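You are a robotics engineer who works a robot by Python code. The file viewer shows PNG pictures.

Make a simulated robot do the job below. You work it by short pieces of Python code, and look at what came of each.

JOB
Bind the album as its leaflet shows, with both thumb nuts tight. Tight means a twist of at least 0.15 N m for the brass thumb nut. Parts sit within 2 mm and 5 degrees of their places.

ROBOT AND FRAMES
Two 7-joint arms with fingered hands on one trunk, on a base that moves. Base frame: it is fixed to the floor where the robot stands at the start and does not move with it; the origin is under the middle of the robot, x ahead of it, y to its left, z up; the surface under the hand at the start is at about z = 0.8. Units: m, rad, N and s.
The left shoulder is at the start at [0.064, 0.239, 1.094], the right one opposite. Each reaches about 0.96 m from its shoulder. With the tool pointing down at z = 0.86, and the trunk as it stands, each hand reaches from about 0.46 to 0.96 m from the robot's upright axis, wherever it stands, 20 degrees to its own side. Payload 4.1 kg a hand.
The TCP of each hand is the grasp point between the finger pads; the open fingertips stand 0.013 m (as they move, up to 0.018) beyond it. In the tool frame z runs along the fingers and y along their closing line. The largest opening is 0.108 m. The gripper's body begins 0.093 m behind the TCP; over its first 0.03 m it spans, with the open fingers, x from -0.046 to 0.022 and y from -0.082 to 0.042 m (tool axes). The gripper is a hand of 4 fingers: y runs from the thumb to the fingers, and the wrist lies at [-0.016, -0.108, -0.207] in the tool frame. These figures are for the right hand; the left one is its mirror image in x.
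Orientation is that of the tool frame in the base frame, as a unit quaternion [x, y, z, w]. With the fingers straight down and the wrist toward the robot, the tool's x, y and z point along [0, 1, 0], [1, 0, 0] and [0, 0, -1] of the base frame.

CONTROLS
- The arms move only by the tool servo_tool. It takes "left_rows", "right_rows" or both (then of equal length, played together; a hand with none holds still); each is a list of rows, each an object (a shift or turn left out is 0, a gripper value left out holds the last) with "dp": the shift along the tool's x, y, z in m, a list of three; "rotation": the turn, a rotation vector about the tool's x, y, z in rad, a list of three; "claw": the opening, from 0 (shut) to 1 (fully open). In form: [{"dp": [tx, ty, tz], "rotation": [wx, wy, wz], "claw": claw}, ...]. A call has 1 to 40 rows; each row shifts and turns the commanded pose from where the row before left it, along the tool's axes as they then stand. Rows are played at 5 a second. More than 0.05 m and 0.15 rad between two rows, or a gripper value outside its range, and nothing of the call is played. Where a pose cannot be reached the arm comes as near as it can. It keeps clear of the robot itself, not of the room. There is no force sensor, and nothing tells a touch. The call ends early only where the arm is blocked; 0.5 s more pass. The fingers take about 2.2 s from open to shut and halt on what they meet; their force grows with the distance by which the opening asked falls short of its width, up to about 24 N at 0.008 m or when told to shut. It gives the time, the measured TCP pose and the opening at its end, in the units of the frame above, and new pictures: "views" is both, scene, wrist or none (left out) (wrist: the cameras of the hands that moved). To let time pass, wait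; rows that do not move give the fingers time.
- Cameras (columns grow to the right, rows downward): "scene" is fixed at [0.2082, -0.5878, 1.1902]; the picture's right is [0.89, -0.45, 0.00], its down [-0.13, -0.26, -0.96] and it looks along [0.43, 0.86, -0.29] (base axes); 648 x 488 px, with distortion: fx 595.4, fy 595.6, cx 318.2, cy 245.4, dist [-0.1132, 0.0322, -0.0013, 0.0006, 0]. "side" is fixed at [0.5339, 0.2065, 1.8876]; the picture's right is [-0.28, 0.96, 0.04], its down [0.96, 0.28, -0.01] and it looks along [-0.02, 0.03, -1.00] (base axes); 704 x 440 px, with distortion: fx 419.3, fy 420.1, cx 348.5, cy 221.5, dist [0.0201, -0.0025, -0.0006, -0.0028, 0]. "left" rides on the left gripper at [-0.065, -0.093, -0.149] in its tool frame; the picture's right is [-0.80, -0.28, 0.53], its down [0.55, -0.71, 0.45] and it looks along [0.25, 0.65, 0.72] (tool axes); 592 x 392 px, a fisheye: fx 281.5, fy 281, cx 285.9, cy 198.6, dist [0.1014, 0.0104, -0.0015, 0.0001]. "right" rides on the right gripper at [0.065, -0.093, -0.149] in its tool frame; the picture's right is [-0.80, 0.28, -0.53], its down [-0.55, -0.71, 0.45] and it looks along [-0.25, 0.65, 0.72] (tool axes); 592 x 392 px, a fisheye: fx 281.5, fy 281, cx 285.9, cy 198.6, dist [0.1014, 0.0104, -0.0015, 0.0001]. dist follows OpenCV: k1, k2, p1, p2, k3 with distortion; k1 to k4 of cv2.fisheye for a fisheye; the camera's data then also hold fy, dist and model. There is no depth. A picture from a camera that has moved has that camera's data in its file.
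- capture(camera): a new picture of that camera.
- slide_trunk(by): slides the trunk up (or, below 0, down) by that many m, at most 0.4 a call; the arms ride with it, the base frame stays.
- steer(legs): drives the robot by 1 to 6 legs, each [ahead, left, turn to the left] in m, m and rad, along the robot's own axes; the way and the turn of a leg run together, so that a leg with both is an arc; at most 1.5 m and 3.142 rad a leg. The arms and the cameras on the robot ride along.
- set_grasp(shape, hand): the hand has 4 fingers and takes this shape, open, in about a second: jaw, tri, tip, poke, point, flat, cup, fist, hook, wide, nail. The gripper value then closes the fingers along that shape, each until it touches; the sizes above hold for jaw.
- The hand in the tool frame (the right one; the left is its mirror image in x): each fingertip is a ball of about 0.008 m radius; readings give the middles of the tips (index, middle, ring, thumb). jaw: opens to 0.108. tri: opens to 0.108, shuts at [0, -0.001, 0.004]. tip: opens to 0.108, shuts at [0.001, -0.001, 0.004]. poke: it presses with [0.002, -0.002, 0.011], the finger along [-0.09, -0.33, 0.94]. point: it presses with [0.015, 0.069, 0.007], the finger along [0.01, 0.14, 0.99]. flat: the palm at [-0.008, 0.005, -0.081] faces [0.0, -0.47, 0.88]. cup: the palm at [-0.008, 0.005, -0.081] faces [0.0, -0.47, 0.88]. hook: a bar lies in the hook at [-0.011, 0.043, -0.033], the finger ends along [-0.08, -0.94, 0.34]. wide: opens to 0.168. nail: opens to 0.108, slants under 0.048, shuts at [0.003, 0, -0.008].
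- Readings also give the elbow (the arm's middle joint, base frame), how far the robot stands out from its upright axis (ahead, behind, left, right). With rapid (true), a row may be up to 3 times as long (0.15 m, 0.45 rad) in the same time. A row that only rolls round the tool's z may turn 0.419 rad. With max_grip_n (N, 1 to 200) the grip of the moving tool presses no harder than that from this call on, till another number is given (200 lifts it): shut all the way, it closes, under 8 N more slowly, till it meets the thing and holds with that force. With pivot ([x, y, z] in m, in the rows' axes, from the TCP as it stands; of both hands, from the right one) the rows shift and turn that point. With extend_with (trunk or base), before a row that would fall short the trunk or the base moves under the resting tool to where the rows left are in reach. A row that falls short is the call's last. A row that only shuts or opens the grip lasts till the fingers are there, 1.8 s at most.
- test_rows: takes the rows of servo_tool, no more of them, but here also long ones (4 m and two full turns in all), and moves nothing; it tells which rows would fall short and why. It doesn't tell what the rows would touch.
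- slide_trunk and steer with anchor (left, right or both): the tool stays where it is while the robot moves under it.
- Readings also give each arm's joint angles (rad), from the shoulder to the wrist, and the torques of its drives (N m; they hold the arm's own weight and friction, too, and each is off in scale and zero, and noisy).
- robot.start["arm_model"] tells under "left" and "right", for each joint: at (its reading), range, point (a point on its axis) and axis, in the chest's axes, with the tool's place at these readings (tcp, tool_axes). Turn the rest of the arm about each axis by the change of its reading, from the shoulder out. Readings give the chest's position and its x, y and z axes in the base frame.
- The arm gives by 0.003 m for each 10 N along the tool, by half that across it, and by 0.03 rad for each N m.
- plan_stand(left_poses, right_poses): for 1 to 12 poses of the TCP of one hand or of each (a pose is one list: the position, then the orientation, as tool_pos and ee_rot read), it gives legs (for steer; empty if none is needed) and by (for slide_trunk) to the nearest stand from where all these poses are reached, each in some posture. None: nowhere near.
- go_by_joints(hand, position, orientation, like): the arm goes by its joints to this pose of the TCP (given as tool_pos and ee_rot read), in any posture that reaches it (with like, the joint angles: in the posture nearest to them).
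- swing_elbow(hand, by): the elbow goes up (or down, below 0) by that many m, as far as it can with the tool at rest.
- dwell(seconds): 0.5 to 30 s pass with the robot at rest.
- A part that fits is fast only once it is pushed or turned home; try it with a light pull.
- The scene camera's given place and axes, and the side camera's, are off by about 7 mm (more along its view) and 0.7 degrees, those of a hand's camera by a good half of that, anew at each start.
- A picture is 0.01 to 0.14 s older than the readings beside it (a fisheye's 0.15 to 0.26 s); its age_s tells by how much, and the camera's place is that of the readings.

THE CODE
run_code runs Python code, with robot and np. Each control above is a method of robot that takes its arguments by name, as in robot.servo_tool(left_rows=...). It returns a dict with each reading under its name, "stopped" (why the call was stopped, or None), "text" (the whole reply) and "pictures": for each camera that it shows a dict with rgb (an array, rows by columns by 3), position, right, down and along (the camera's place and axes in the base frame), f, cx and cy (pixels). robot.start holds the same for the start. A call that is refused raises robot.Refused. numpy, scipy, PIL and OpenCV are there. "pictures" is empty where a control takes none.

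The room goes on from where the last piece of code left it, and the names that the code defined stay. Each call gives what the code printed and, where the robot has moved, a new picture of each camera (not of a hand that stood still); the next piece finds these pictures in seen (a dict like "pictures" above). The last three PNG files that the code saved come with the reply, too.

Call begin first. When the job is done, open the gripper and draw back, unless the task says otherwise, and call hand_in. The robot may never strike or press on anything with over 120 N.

Request:
begin()

```text
The code runs in /workdir/runs/start0.
time: 0.0
left_tool_pos: [0.4034, 0.5399, 1.1357]
left_ee_rot: [0.707, 0.708, -0.001, -0.001]
left_opening: 0.1077
left_shape: jaw
left_fingertips: [[-0.0089, 0.0613, 0.0031], [0.0102, 0.0621, 0.0041], [0.0283, 0.0615, -0.0001], [0.0067, -0.0609, 0.0015]]
left_joint angles: [-0.293, 1.539, 1.086, 2.135, 1.691, -1.682, 0.487]
left_joint torques: [5.14, 27.56, 3.08, -0.69, -1.01, 0.38, 0.0]
left_elbow: [0.0479, 0.6231, 1.1125]
right_tool_pos: [0.6591, 0.017, 1.111]
right_ee_rot: [0.707, 0.707, -0.001, 0.0]
right_opening: 0.1077
right_shape: jaw
right_fingertips: [[0.0092, 0.0612, 0.0036], [-0.0094, 0.0619, 0.0033], [-0.0284, 0.0622, -0.0001], [-0.0066, -0.0606, 0.0019]]
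right_joint angles: [1.784, 0.656, -1.054, 1.391, -1.913, 1.62, -2.072]
right_joint torques: [26.07, 8.98, 9.18, -2.46, 0.11, -0.27, 0.23]
right_elbow: [0.4465, -0.3038, 1.2394]
trunk travel left (down, up): [-0.6, 0.34]
robot x, y, heading: [0.0003, 0.0003, -0.001]
stands out: [0.74, 0.289, 0.695, 0.38]
chest position: [0.0018, 0.0039, 1.0924]
chest axes: [[1.0, 0.0, -0.0033], [0.0, 1.0, -0.002], [0.0033, 0.002, 1.0]]
at 0 s; pictures: scene, right, left, side
```

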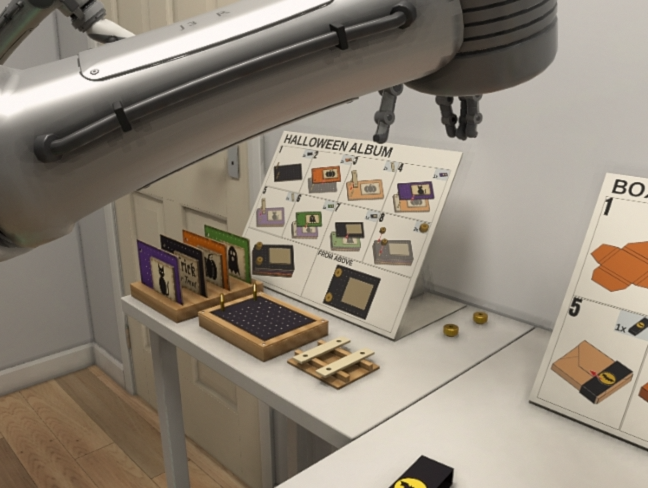

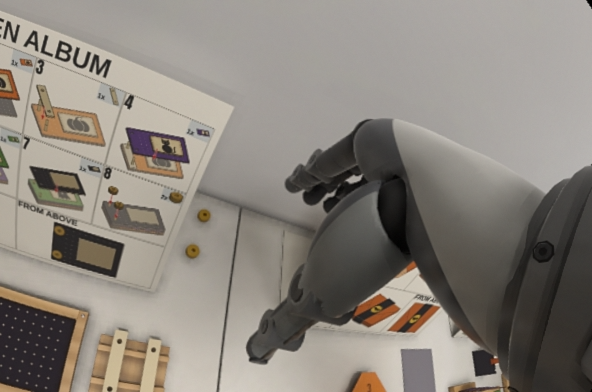

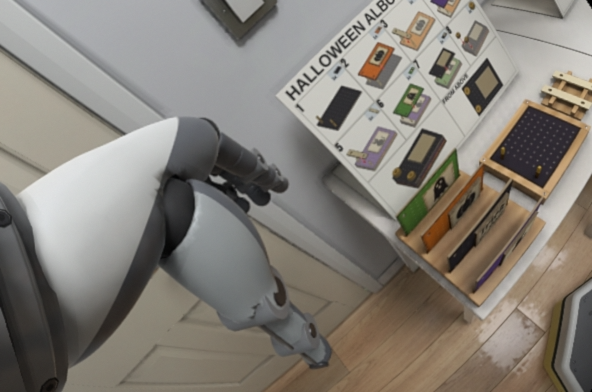

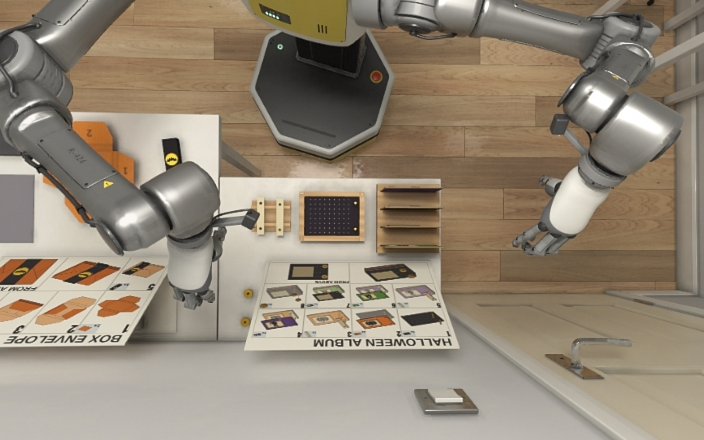

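```python
import cv2, os, json
from PIL import Image
print(os.getcwd(), os.listdir('.'))
S=robot.start
print(S.keys())
for k,v in S['pictures'].items():
    print(k,{a:(b if a!='rgb' else b.shape) for a,b in v.items()})
print(json.dumps(S['arm_model'],default=lambda o:o.tolist()))
def crop(pic,x0,y0,x1,y1,s,name):
    im=pic['rgb'] if isinstance(pic,dict) else pic
    c=im[y0:y1,x0:x1]
    c=cv2.resize(c,None,fx=s,fy=s,interpolation=cv2.INTER_CUBIC)
    Image.fromarray(c).save(name)
P=S['pictures']
crop(P['scene'],230,120,470,345,5,'a.png')
crop(P['scene'],110,210,400,400,4,'b.png')
crop(P['side'],220,165,470,360,5,'c.png')
```

```text
/workdir/runs/start0 ['now.json', '.link', '.new', '.mark', '.shown', 'printed.txt', 'pics']
dict_keys(['stopped', 'text', 'time', 'left_tool_pos', 'left_ee_rot', 'left_opening', 'left_shape', 'left_fingertips', 'left_joint angles', 'left_joint torques', 'left_elbow', 'right_tool_pos', 'right_ee_rot', 'right_opening', 'right_shape', 'right_fingertips', 'right_joint angles', 'right_joint torques', 'right_elbow', 'trunk travel left (down, up)', 'robot x, y, heading', 'stands out', 'chest position', 'chest axes', 'pictures', 'arm_model'])
scene {'position': array([ 0.2082, -0.5878,  1.1902]), 'right': array([ 0.8946, -0.4469,  0.    ]), 'down': array([-0.1304, -0.261 , -0.9565]), 'along': array([ 0.4274,  0.8557, -0.2918]), 'f': 595.4, 'cx': 318.2, 'cy': 245.4, 'fy': 595.6, 'dist': array([-0.1132,  0.0322, -0.0013,  0.0006,  0.    ]), 'model': 'radial', 'age_s': 0.029, 'rgb': (488, 648, 3)}
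right {'position': array([0.5644, 0.0856, 1.2599]), 'right': array([ 0.2814, -0.7976,  0.5336]), 'down': array([-0.7075, -0.5481, -0.446 ]), 'along': array([ 0.6481, -0.2521, -0.7186]), 'f': 281.5, 'cx': 285.9, 'cy': 198.6, 'fy': 281.0, 'dist': array([ 1.014e-01,  1.040e-02, -1.500e-03,  1.000e-04]), 'model': 'fisheye', 'age_s': 0.245, 'rgb': (392, 592, 3)}
left {'position': array([0.3089, 0.4754, 1.2844]), 'right': array([-0.2833, -0.7981, -0.5318]), 'down': array([-0.7054,  0.5491, -0.4482]), 'along': array([ 0.6498,  0.248 , -0.7185]), 'f': 281.5, 'cx': 285.9, 'cy': 198.6, 'fy': 281.0, 'dist': array([ 1.014e-01,  1.040e-02, -1.500e-03,  1.000e-04]), 'model': 'fisheye', 'age_s': 0.193, 'rgb': (392, 592, 3)}
side {'position': array([0.5339, 0.2065, 1.8876]), 'right': array([-0.2795,  0.9595,  0.0359]), 'down': array([ 0.9599,  0.2801, -0.0132]), 'along': array([-0.0227,  0.0308, -0.9993]), 'f': 419.3, 'cx': 348.5, 'cy': 221.5, 'fy': 420.1, 'dist': array([ 0.0201, -0.0025, -0.0006, -0.0028,  0.    ]), 'model': 'radial', 'age_s': 0.037, 'rgb': (440, 704, 3)}
{"left": {"at": [-0.29374, 1.53955, 1.0849, 2.13454, 1.69157, -1.68267, 0.48712], "range": [[-1.15192, 2.96706], [-0.40143, 2.56563], [-2.56563, 2.56563], [0.03491, 2.51327], [-2.86234, 2.86234], [-2.00713, 2.00713], [-3.00197, 3.00197]], "point": [[0.0664, 0.1635, 0.0008], [0.0601, 0.2368, 0.0019], [0.0493, 0.3511, 0.0], [0.0458, 0.6203, 0.0185], [0.1215, 0.5988, 0.0957], [0.2873, 0.5515, 0.2534], [0.3207, 0.5517, 0.2097]], "axis": [[0.001, -0.9547, -0.2974], [0.9581, 0.0861, -0.2733], [0.0941, -0.9954, 0.0162], [0.7207, 0.0569, -0.6909], [-0.6308, 0.4671, -0.6196], [-0.3722, -0.8828, -0.2865], [-0.6062, -0.0025, 0.7953]], "slides": [false, false, false, false, false, false, false], "tcp": [0.3967, 0.536, 0.047], "tool_axes":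 [[0.0, 1.0, 0.0032], [1.0, 0.0, 0.0055], [0.0055, 0.0032, -1.0]]}, "right": {"at": [1.78303, 0.65642, -1.05331, 1.39155, -1.91218, 1.62036, -2.07153], "range": [[-1.15192, 2.96706], [-0.40143, 2.56563], [-2.56563, 2.56563], [0.03491, 2.51327], [-2.86234, 2.86234], [-2.00713, 2.00713], [-3.00197, 3.00197]], "point": [[0.0664, -0.1679, 0.0002], [0.0876, -0.2337, 0.0253], [0.1927, -0.2654, 0.0591], [0.4441, -0.3096, 0.1469], [0.5085, -0.231, 0.1895], [0.5419, -0.0031, 0.2297], [0.5753, -0.003, 0.1859]], "axis": [[-0.001, -0.9559, 0.2936], [0.2137, -0.287, -0.9338], [0.9152, -0.2756, 0.2941], [-0.3547, -0.2044, 0.9124], [0.3514, 0.8751, 0.3327], [-0.6976, 0.4818, -0.5303], [0.6062, 0.0023, -0.7953]], "slides": [false, false, false, false, false, false, false], "tcp": [0.6513, 0.0137, 0.0233], "tool_axes": [[0.0001, 1.0, 0.003], [1.0, -0.0001, 0.0055], [0.0055, 0.003, -1.0]]}}
at 0 s; pictures: a.png, b.png, c.png
```

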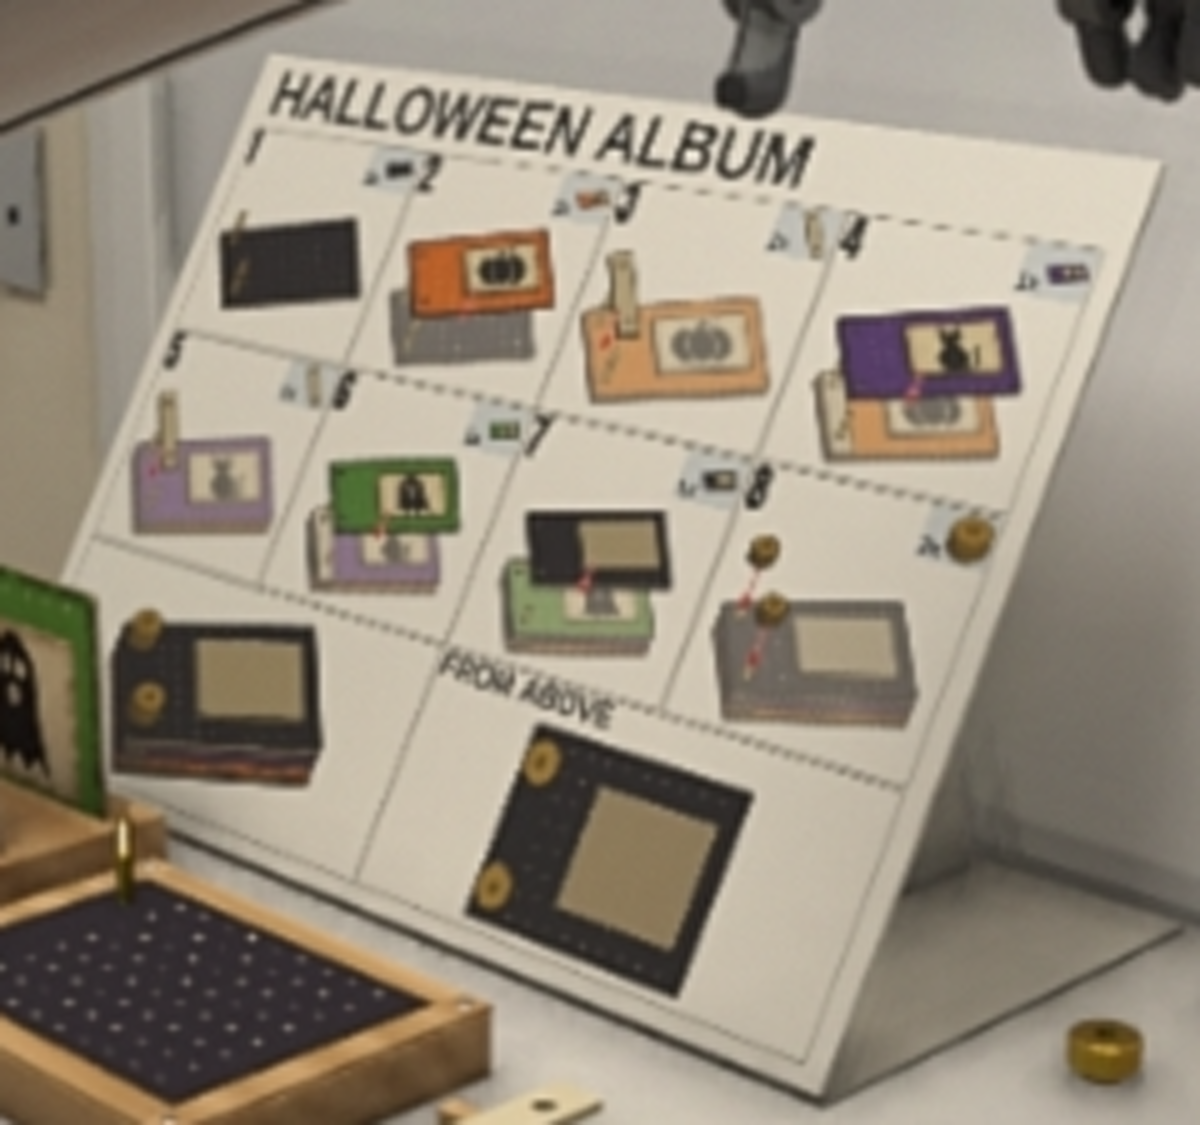

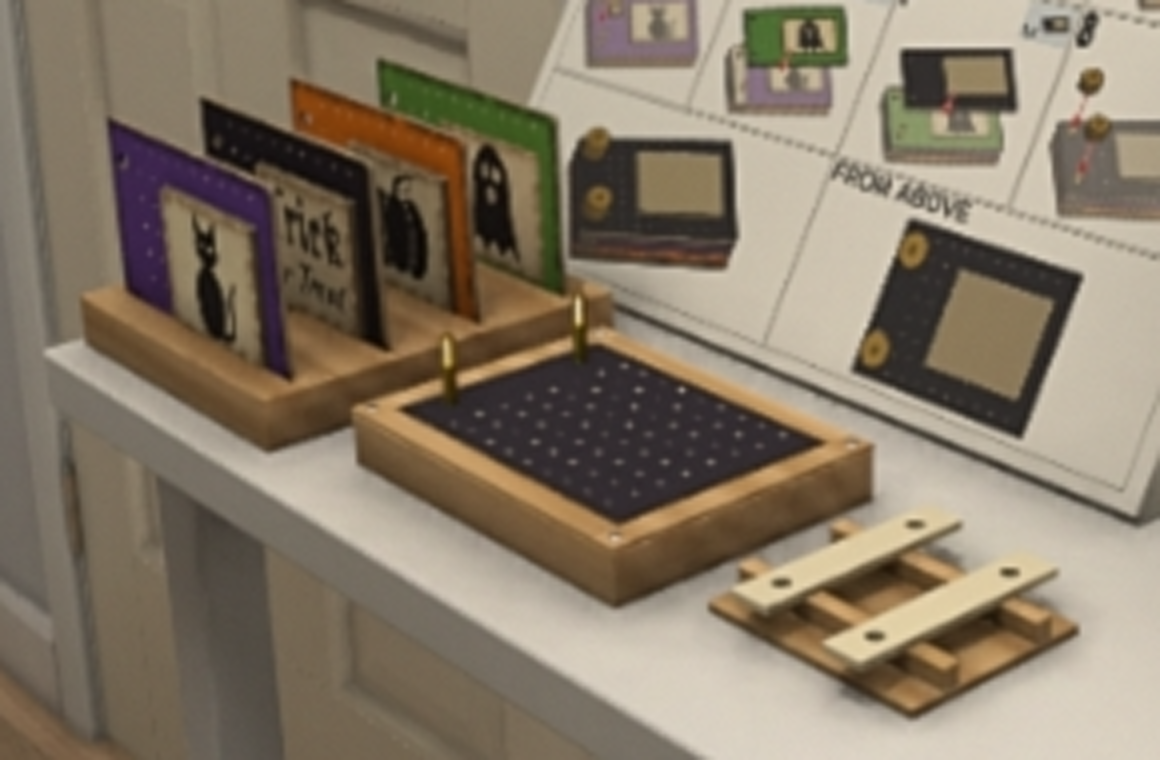

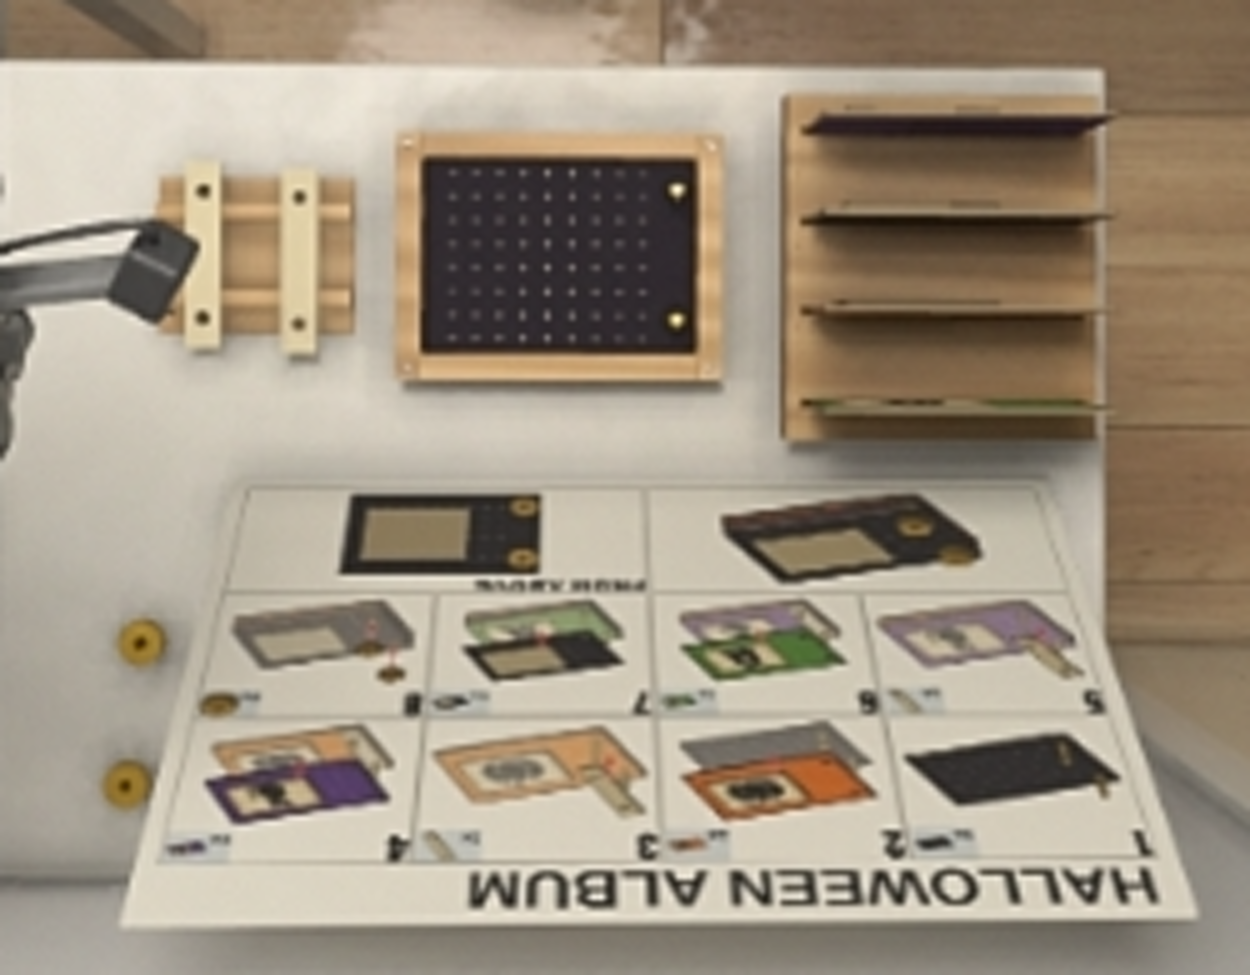

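```python
from scipy.spatial.transform import Rotation as Rot
from scipy.optimize import least_squares
np.set_printoptions(precision=4,suppress=True,linewidth=150)
def camR(c):
    R=np.array([c['right'],c['down'],c['along']],float)
    U,_,Vt=np.linalg.svd(R); return U@Vt
def Kof(c): return np.array([[c['f'],0,c['cx']],[0,c['fy'],c['cy']],[0,0,1.]])
def proj(c,X):
    X=np.atleast_2d(np.array(X,float))
    Y=(X-c['position'])@camR(c).T
    if c['model']=='fisheye':
        r=np.hypot(Y[:,0],Y[:,1]); th=np.arctan2(r,Y[:,2]); k=c['dist']
        td=th*(1+k[0]*th**2+k[1]*th**4+k[2]*th**6+k[3]*th**8)
        s=td/np.maximum(r,1e-12)
        return np.stack([c['f']*Y[:,0]*s+c['cx'],c['fy']*Y[:,1]*s+c['cy']],1)
    x=Y[:,0]/Y[:,2];y=Y[:,1]/Y[:,2];k=c['dist'];r2=x*x+y*y
    d=1+k[0]*r2+k[1]*r2**2+k[4]*r2**3
    xd=x*d+2*k[2]*x*y+k[3]*(r2+2*x*x); yd=y*d+k[2]*(r2+2*y*y)+2*k[3]*x*y
    return np.stack([c['f']*xd+c['cx'],c['fy']*yd+c['cy']],1)
def ray(c,uv):
    u,v=uv
    if c['model']=='fisheye':
        x=(u-c['cx'])/c['f'];y=(v-c['cy'])/c['fy'];td=np.hypot(x,y);k=c['dist'];th=td
        for i in range(20):
            f=th*(1+k[0]*th**2+k[1]*th**4+k[2]*th**6+k[3]*th**8)-td
            th-=f/(1+3*k[0]*th**2+5*k[1]*th**4+7*k[2]*th**6+9*k[3]*th**8)
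        d=np.array([np.sin(th)*x/max(td,1e-12),np.sin(th)*y/max(td,1e-12),np.cos(th)])
    else:
        p=cv2.undistortPoints(np.array([[[u,v]]],float),Kof(c),np.array(c['dist']))[0,0]
        d=np.array([p[0],p[1],1.]);d/=np.linalg.norm(d)
    return camR(c).T@d
def onz(c,uv,z):
    d=ray(c,uv);p=c['position'];return p+d*(z-p[2])/d[2]
def tri(obs):
    A=np.zeros((3,3));b=np.zeros(3)
    for c,uv in obs:
        d=ray(c,uv);M=np.eye(3)-np.outer(d,d);A+=M;b+=M@c['position']
    X=np.linalg.solve(A,b)
    return X,[float(np.round(np.linalg.norm(proj(c,X)[0]-uv),1)) for c,uv in obs]
def un(x0,y0,s): return lambda u,v:(x0+(u+.5)/s-.5,y0+(v+.5)/s-.5)
B=un(110,210,4);C=un(220,165,5);A=un(230,120,5)
pts={'post_near_tip':(B(448,336),C(677,190)),'post_far_tip':(B(579,295),C(677,320)),
'jig_nr':(B(615,540),C(409,143)),'jig_fr':(B(851,442),C(411,369)),'jig_nl':(B(372,408),C(711,146)),
'sp1_n':(B(781,582),C(299,197)),'sp1_f':(B(915,524),C(298,324)),'sp2_n':(B(875,636),C(203,190)),'sp2_f':(B(1010,572),C(203,317)),
'purple_tl':(B(108,119),C(1113,117)),'purple_tr':(B(270,190),C(824,115)),
'black_tl':(B(201,98),C(1115,215)),'orange_tl':(B(290,79),C(1113,311)),'green_tl':(B(377,59),C(1112,408)),'green_tr':(B(555,118),C(822,406)),
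'rack_nr':(B(270,403),C(783,96)),'table_nl':(B(45,350),C(1104,70)),
'nut1':((451,327),C(142,642)),'nut2':((480.5,315),C(126,786)),
'leaf_tl':(A(268,55),C(1197,918)),'leaf_tr':(A(1163,160),C(121,927))}
W0={}
for k,(a,b) in pts.items():
    X,e=tri([(P['scene'],a),(P['side'],b)]);W0[k]=X;print(k,X,e)
```

```text
post_near_tip [0.4586 0.2416 0.8518] [1.6, 1.0]
post_far_tip [0.5199 0.2598 0.8525] [1.8, 1.2]
jig_nr [0.4726 0.1056 0.8226] [1.4, 0.8]
jig_fr [0.5812 0.1391 0.8244] [1.8, 1.1]
jig_nl [0.43   0.253  0.8226] [1.7, 1.1]
sp1_n [0.5142 0.0598 0.8184] [1.6, 0.9]
sp1_f [0.5755 0.0778 0.8187] [2.0, 1.1]
sp2_n [0.5247 0.0126 0.8186] [1.5, 0.7]
sp2_f [0.5859 0.031  0.8189] [1.6, 0.9]
purple_tl [0.3686 0.4298 0.9009] [2.5, 1.8]
purple_tr [0.4074 0.297  0.902 ] [2.4, 1.6]
black_tl [0.4127 0.4437 0.9013] [2.6, 2.0]
orange_tl [0.4565 0.4555 0.9018] [2.7, 2.1]
green_tl [0.501  0.4674 0.9032] [2.6, 2.0]
green_tr [0.5396 0.3342 0.9046] [2.1, 1.5]
rack_nr [0.3956 0.2811 0.8202] [1.2, 0.7]
table_nl [0.331  0.4416 0.7956] [1.3, 0.8]
nut1 [0.7513 0.048  0.8152] [1.8, 1.1]
nut2 [0.8219 0.0616 0.8155] [2.3, 1.5]
leaf_tl [0.6877 0.514  1.0641] [3.3, 3.3]
leaf_tr [0.8046 0.1106 1.0673] [3.3, 2.7]
at 0 s; pictures: none, as the robot has not moved
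```

```python
import time, pickle
TH=np.radians(16.5)
RT=Rot.from_euler('z',TH).as_matrix()   # table axes (u,v,z) in base
def T2B(p): return RT@np.array(p,float)
def B2T(p): return np.array(p,float)@RT
for k,X in W0.items(): print(k,B2T(X))
last=dict(robot.start)
def upd(r):
    global last
    last={**last,**r}
    if r.get('stopped'): print('STOPPED:',r['stopped'])
    return r
def meas(h): return np.array(last[h+'_tool_pos'],float),Rot.from_quat(last[h+'_ee_rot']).as_matrix()
cmd={h:meas(h) for h in('left','right')}
def mkrows(p0,R0,p1,R1,step=0.03,rstep=0.12,claw=None,n=None):
    w=Rot.from_matrix(R0.T@R1).as_rotvec()
    if n is None: n=max(1,int(np.ceil(max(np.linalg.norm(p1-p0)/step,np.linalg.norm(w)/rstep)-1e-9)))
    rows=[];R=R0
    for i in range(n):
        row={'dp':(R.T@(p1-p0)/n).tolist(),'rotation':(w/n).tolist()}
        if claw is not None: row['claw']=float(claw)
        rows.append(row);R=R@Rot.from_rotvec(w/n).as_matrix()
    return rows
def status(h):
    p,R=meas(h);pc,Rc=cmd[h]
    print(h,'t=%.1f'%last['time'],'T',B2T(p),'err mm',np.round(B2T(p-pc)*1000,1),'deg',np.round(np.degrees(B2T(Rot.from_matrix(R@Rc.T).as_rotvec())),2),'open',last[h+'_opening'],'q',np.round(last[h+'_joint angles'],2))
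def path(h,wps,step=0.03,rstep=0.12,claw=None,views='none',quiet=False,**kw):
    """wps: list of (pT,RTool in table frame)"""
    p0,R0=cmd[h];rows=[]
    for pT,RR in wps:
        p1=T2B(pT) if pT is not None else p0;R1=RT@RR if RR is not None else R0
        rows+=mkrows(p0,R0,p1,R1,step,rstep,claw);p0,R0=p1,R1
    r=None
    for i in range(0,len(rows),40):
        r=upd(robot.servo_tool(**{h+'_rows':rows[i:i+40]},views=views if i+40>=len(rows) else 'none',**kw))
        if r.get('stopped'):
            print(r['text'][:600]);cmd[h]=meas(h);status(h);raise RuntimeError('stopped')
    cmd[h]=(p0,R0)
    if not quiet: status(h)
    return r
def move(h,pT=None,RR=None,**kw): return path(h,[(pT,RR)],**kw)
def cT(h): return B2T(cmd[h][0]),RT.T@cmd[h][1]
def mT(h):
    p,R=meas(h);return B2T(p),RT.T@R
def test(h,wps):
    p0,R0=cmd[h];rows=[]
    for pT,RR in wps:
        p1=T2B(pT);R1=RT@RR
        rows+=mkrows(p0,R0,p1,R1,n=1);p0,R0=p1,R1
    r=robot.test_rows(**{h+'_rows':rows});return r['text']
def rx(a): return Rot.from_euler('x',a,degrees=True).as_matrix()
def ry(a): return Rot.from_euler('y',a,degrees=True).as_matrix()
def rz(a): return Rot.from_euler('z',a,degrees=True).as_matrix()
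DOWN=np.array([[0,1,0],[1,0,0],[0,0,-1.]]).T
shots=[]
def snap(cam,tag=''):
    r=upd(robot.capture(camera=cam));c=dict(r['pictures'][cam]);c['cam']=cam;c['tag']=tag
    for h in('left','right'):
        c[h+'_pose']=meas(h);c[h+'_cmd']=cmd[h];c[h+'_tips']=np.array(last[h+'_fingertips'])
    shots.append(c);c['id']=len(shots)-1;return c
print(test('right',[([0.55,-0.08,1.10],DOWN),([0.52,-0.04,0.98],DOWN)]))
path('right',[([0.55,-0.08,1.10],DOWN),([0.52,-0.04,0.98],DOWN)])
c=snap('right');print({k:v for k,v in c.items() if k!='rgb'})
crop(c,0,0,592,392,2,'a.png')
```

```text
post_near_tip [0.5084 0.1014 0.8518]
post_far_tip [0.5723 0.1014 0.8525]
jig_nr [ 0.4831 -0.033   0.8226]
jig_fr [ 0.5968 -0.0317  0.8244]
jig_nl [0.4841 0.1204 0.8226]
sp1_n [ 0.51   -0.0887  0.8184]
sp1_f [ 0.5739 -0.0888  0.8187]
sp2_n [ 0.5067 -0.1369  0.8186]
sp2_f [ 0.5706 -0.1367  0.8189]
purple_tl [0.4754 0.3074 0.9009]
purple_tr [0.475  0.1691 0.902 ]
black_tl [0.5217 0.3082 0.9013]
orange_tl [0.5671 0.3071 0.9018]
green_tl [0.6131 0.3059 0.9032]
green_tr [0.6123 0.1672 0.9046]
rack_nr [0.4591 0.1571 0.8202]
table_nl [0.4428 0.3294 0.7956]
nut1 [ 0.734  -0.1674  0.8152]
nut2 [ 0.8056 -0.1744  0.8155]
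leaf_tl [0.8053 0.2976 1.0641]
leaf_tr [ 0.8029 -0.1225  1.0673]
every row is in reach
right fingertips at the last pose, as now bent (base frame): [[0.564, 0.135, 0.978], [0.571, 0.117, 0.978], [0.576, 0.1, 0.982], [0.452, 0.085, 0.979]]
right t=3.1 T [ 0.5195 -0.0381  0.9818] err mm [-0.5  1.9  1.8] deg [-0.05  0.25 -0.15] open 0.1077 q [ 1.68  0.51 -1.13  1.83 -2.    1.57 -1.77]
{'position': array([0.4018, 0.1493, 1.1299]), 'right': array([ 0.498 , -0.685 ,  0.5319]), 'down': array([-0.5247, -0.7263, -0.4442]), 'along': array([ 0.6905, -0.0578, -0.7211]), 'f': 281.5, 'cx': 285.9, 'cy': 198.6, 'fy': 281.0, 'dist': array([ 0.1014,  0.0104, -0.0015,  0.0001]), 'model': 'fisheye', 'age_s': 0.253, 'cam': 'right', 'tag': '', 'left_pose': (array([0.4029, 0.5397, 1.1355]), array([[-0.0014,  1.    , -0.0028],
       [ 1.    ,  0.0014, -0.0028],
       [-0.0028, -0.0028, -1.    ]])), 'left_cmd': (array([0.4034, 0.5399, 1.1357]), array([[-0.0014,  1.    , -0.0028],
       [ 1.    ,  0.0014, -0.    ],
       [ 0.    , -0.0028, -1.    ]])), 'left_tips': array([[-0.0089,  0.0613,  0.0031],
       [ 0.0102,  0.0621,  0.0041],
       [ 0.0283,  0.0615, -0.0001],
       [ 0.0067, -0.0609,  0.0015]]), 'right_pose': (array([0.5089, 0.111 , 0.9818]), array([[-0.2815,  0.9595, -0.004 ],
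       [ 0.9595,  0.2815, -0.002 ],
       [-0.0008, -0.0044, -1.    ]])), 'right_cmd': (array([0.5099, 0.1093, 0.98  ]), array([[-0.284 ,  0.9588,  0.    ],
       [ 0.9588,  0.284 ,  0.    ],
       [ 0.    ,  0.    , -1.    ]])), 'right_tips': array([[ 0.0092,  0.0612,  0.0036],
       [-0.0094,  0.0619,  0.0033],
       [-0.0284,  0.0622, -0.0001],
       [-0.0066, -0.0606,  0.0019]]), 'id': 0}
at 3 s; pictures: scene, right, side, a.png
```

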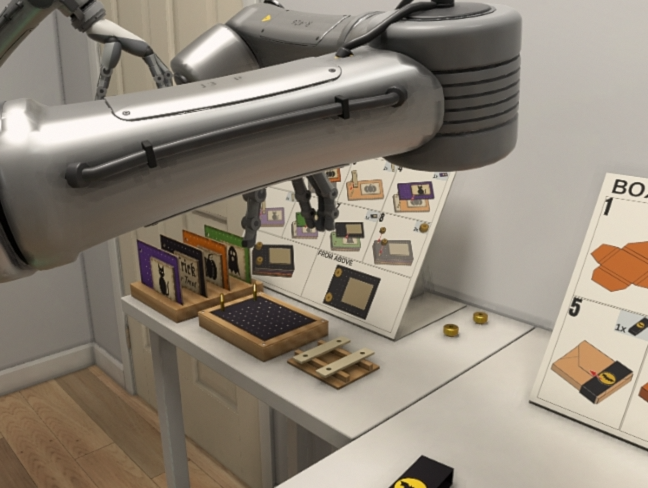

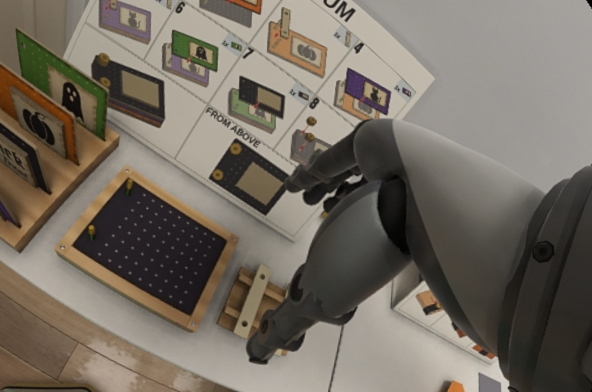

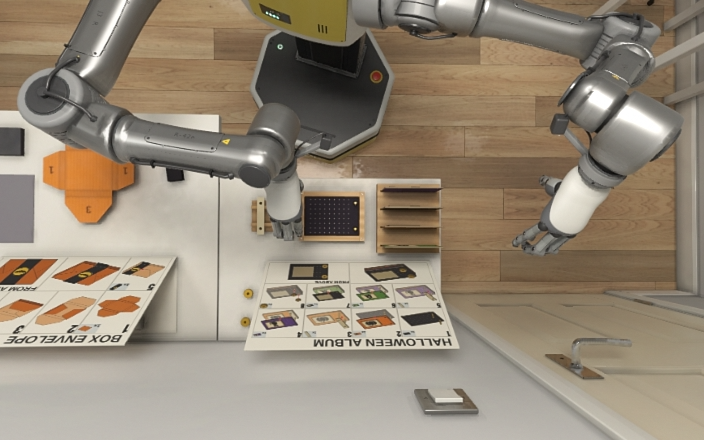

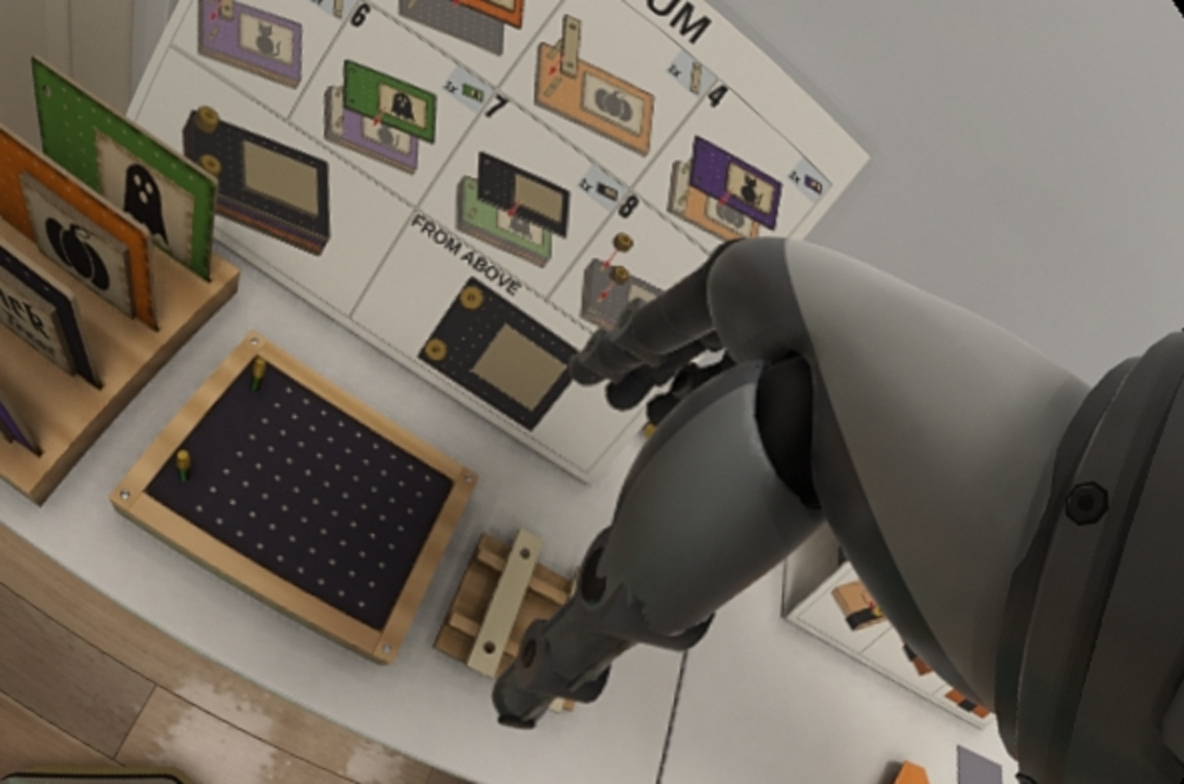

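```python
upd(robot.dwell(seconds=1.0));status('right')
c=snap('right')
# tilt: positive ry(+a) turns tool z (down) toward the robot (-u)
R1=ry(25)@DOWN
print(R1)
print(test('right',[([0.52,-0.02,0.93],R1)]))
move('right',[0.52,-0.02,0.93],R1);upd(robot.dwell(seconds=0.7));status('right')
c=snap('right');crop(c,0,0,592,392,2,'a.png')
R2=rz(30)@ry(15)@DOWN
move('right',[0.53,0.06,0.95],R2);upd(robot.dwell(seconds=0.7));status('right')
c=snap('right');crop(c,0,0,592,392,2,'b.png')
```

```text
right t=4.2 T [ 0.5196 -0.0381  0.9818] err mm [-0.4  1.9  1.8] deg [-0.05  0.25 -0.15] open 0.1077 q [ 1.68  0.51 -1.13  1.83 -2.    1.57 -1.77]
[[ 0.      0.9063 -0.4226]
 [ 1.      0.      0.    ]
 [ 0.     -0.4226 -0.9063]]
every row is in reach
right fingertips at the last pose, as now bent (base frame): [[0.552, 0.153, 0.902], [0.558, 0.135, 0.902], [0.565, 0.118, 0.906], [0.451, 0.106, 0.956]]
right t=5.9 T [ 0.5195 -0.0176  0.9318] err mm [-0.5  2.4  1.8] deg [ 0.22 -0.2   0.02] open 0.1077 q [ 1.6   0.36 -1.15  1.47 -1.73  1.6  -2.02]
right t=6.6 T [ 0.5196 -0.0175  0.9317] err mm [-0.4  2.5  1.7] deg [ 0.22 -0.2   0.02] open 0.1077 q [ 1.6   0.36 -1.15  1.47 -1.73  1.6  -2.02]
right t=8.1 T [0.528  0.0601 0.9516] err mm [-2.   0.1  1.6] deg [-0.31 -0.07  0.19] open 0.1077 q [ 1.66  0.25 -1.11  1.41 -1.78  1.44 -2.47]
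right t=8.8 T [0.5282 0.0598 0.9519] err mm [-1.8 -0.2  1.9] deg [-0.07 -0.14  0.06] open 0.1077 q [ 1.66  0.25 -1.11  1.41 -1.78  1.44 -2.46]
at 9 s; pictures: scene, right, side, a.png, b.png
```

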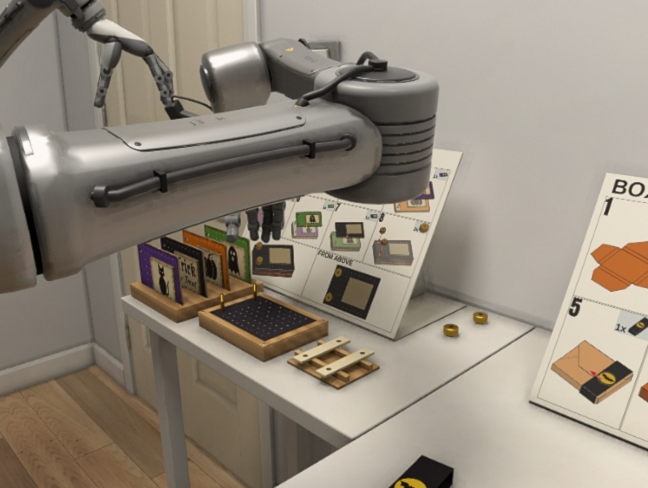

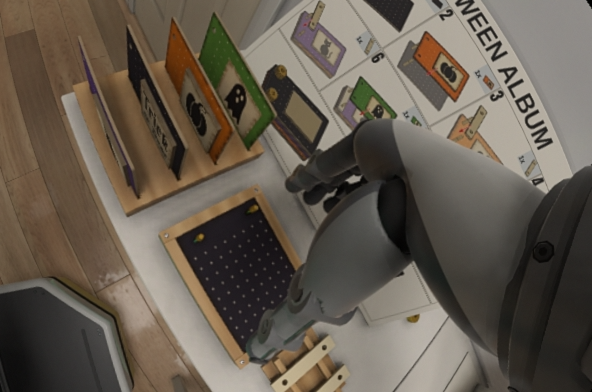

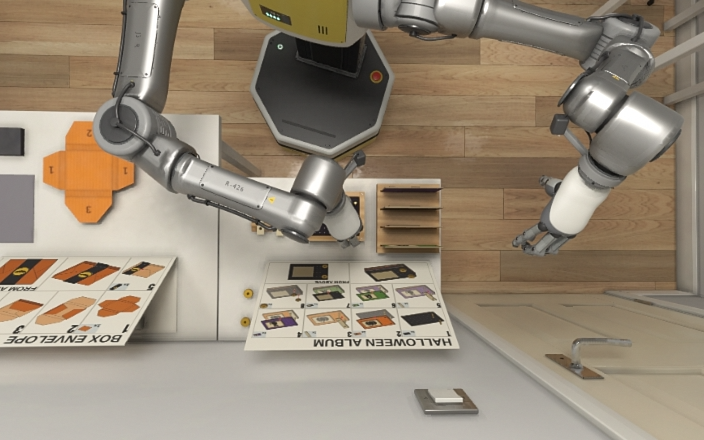

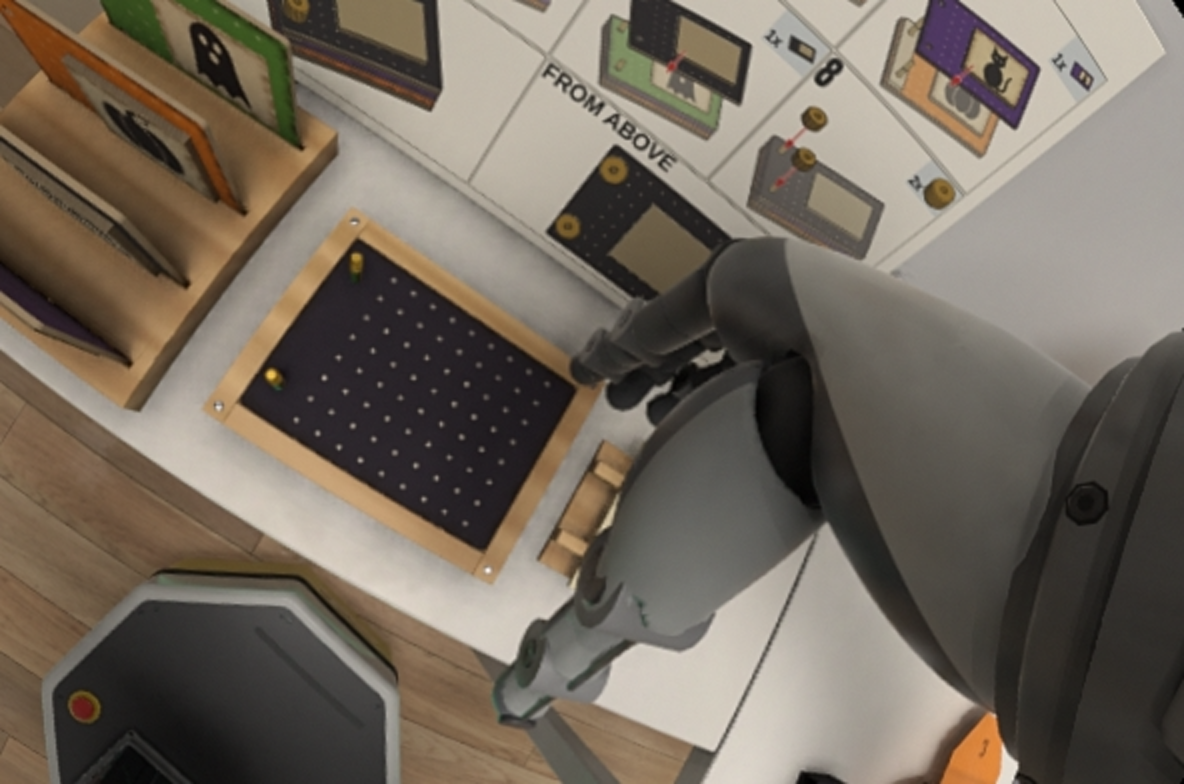

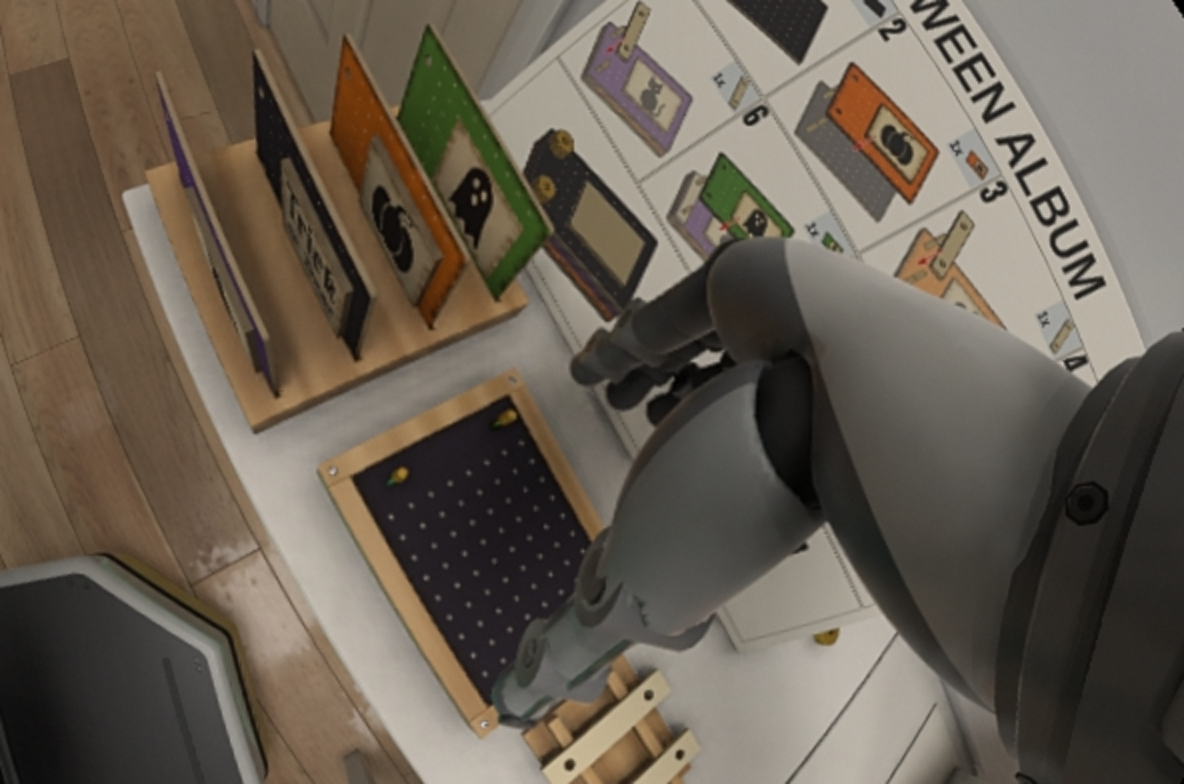

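```python
for k,(a,b) in {'box_bl':((529,404),(178,257)),'box_tl':((607,173),(125,345)),'table_far_r':((534,326),(217,340)),'table_nr':((347,441),(220,178))}.items():
    X,e=tri([(P['scene'],a),(P['side'],b)]);print(k,B2T(X),e)
print('leaf br',B2T(onz(P['scene'],A(822,1103),0.8)))
def look(h,pT,RR,name=None,s=2,**kw):
    move(h,pT,RR,**kw);upd(robot.dwell(seconds=0.5));c=snap(h)
    if name: crop(c,0,0,592,392,s,name)
    return c
V=[([0.56,0.0,0.95],rz(70)@ry(10)@DOWN),([0.55,-0.08,0.95],rz(70)@ry(-15)@DOWN),([0.52,-0.17,0.92],rz(20)@ry(20)@DOWN)]
print(test('right',V))
for (p,R),n in zip(V,['a.png','b.png','c.png']): look('right',p,R,n)
```

```text
box_bl [ 0.6436 -0.346   0.8005] [1.7, 0.9]
box_tl [ 0.7906 -0.3454  1.0664] [2.9, 2.1]
table_far_r [ 0.8519 -0.2447  0.8052] [3.1, 2.0]
table_nr [ 0.4397 -0.2408  0.7952] [4.6, 2.0]
leaf br [ 0.6594 -0.1161  0.8   ]
right hand would fall short: row 1, 2, 3 (row 1: joint 7 at its end (1 is at the shoulder); short by 0.027 m and 0.279 rad; another posture of the arm reaches the last pose; with extend_with the robot looks for a place from which the rows are in reach)
right fingertips at the last pose, as now bent (base frame): [[0.585, 0.025, 0.897], [0.597, 0.011, 0.897], [0.609, -0.003, 0.901], [0.503, -0.055, 0.941]]
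right t=10.1 T [0.5473 0.0235 0.9519] err mm [-12.7  23.5   1.9] deg [ -1.65   1.3  -16.1 ] open 0.1077 q [ 1.56  0.33 -1.06  1.4  -1.66  1.34 -3.  ]
right t=12.0 T [ 0.5163 -0.0477  0.9537] err mm [-33.7  32.3   3.7] deg [ -1.56   1.42 -16.25] open 0.1077 q [ 1.26  0.67 -0.92  1.87 -1.8   1.   -2.96]
right t=14.8 T [ 0.46   -0.1272  0.9283] err mm [-60.   42.8   8.3] deg [ -1.79   1.28 -16.43] open 0.1077 q [ 1.48  0.65 -1.08  1.85 -1.76  1.64 -2.04]
at 15 s; pictures: scene, right, side, a.png, b.png, c.png
```

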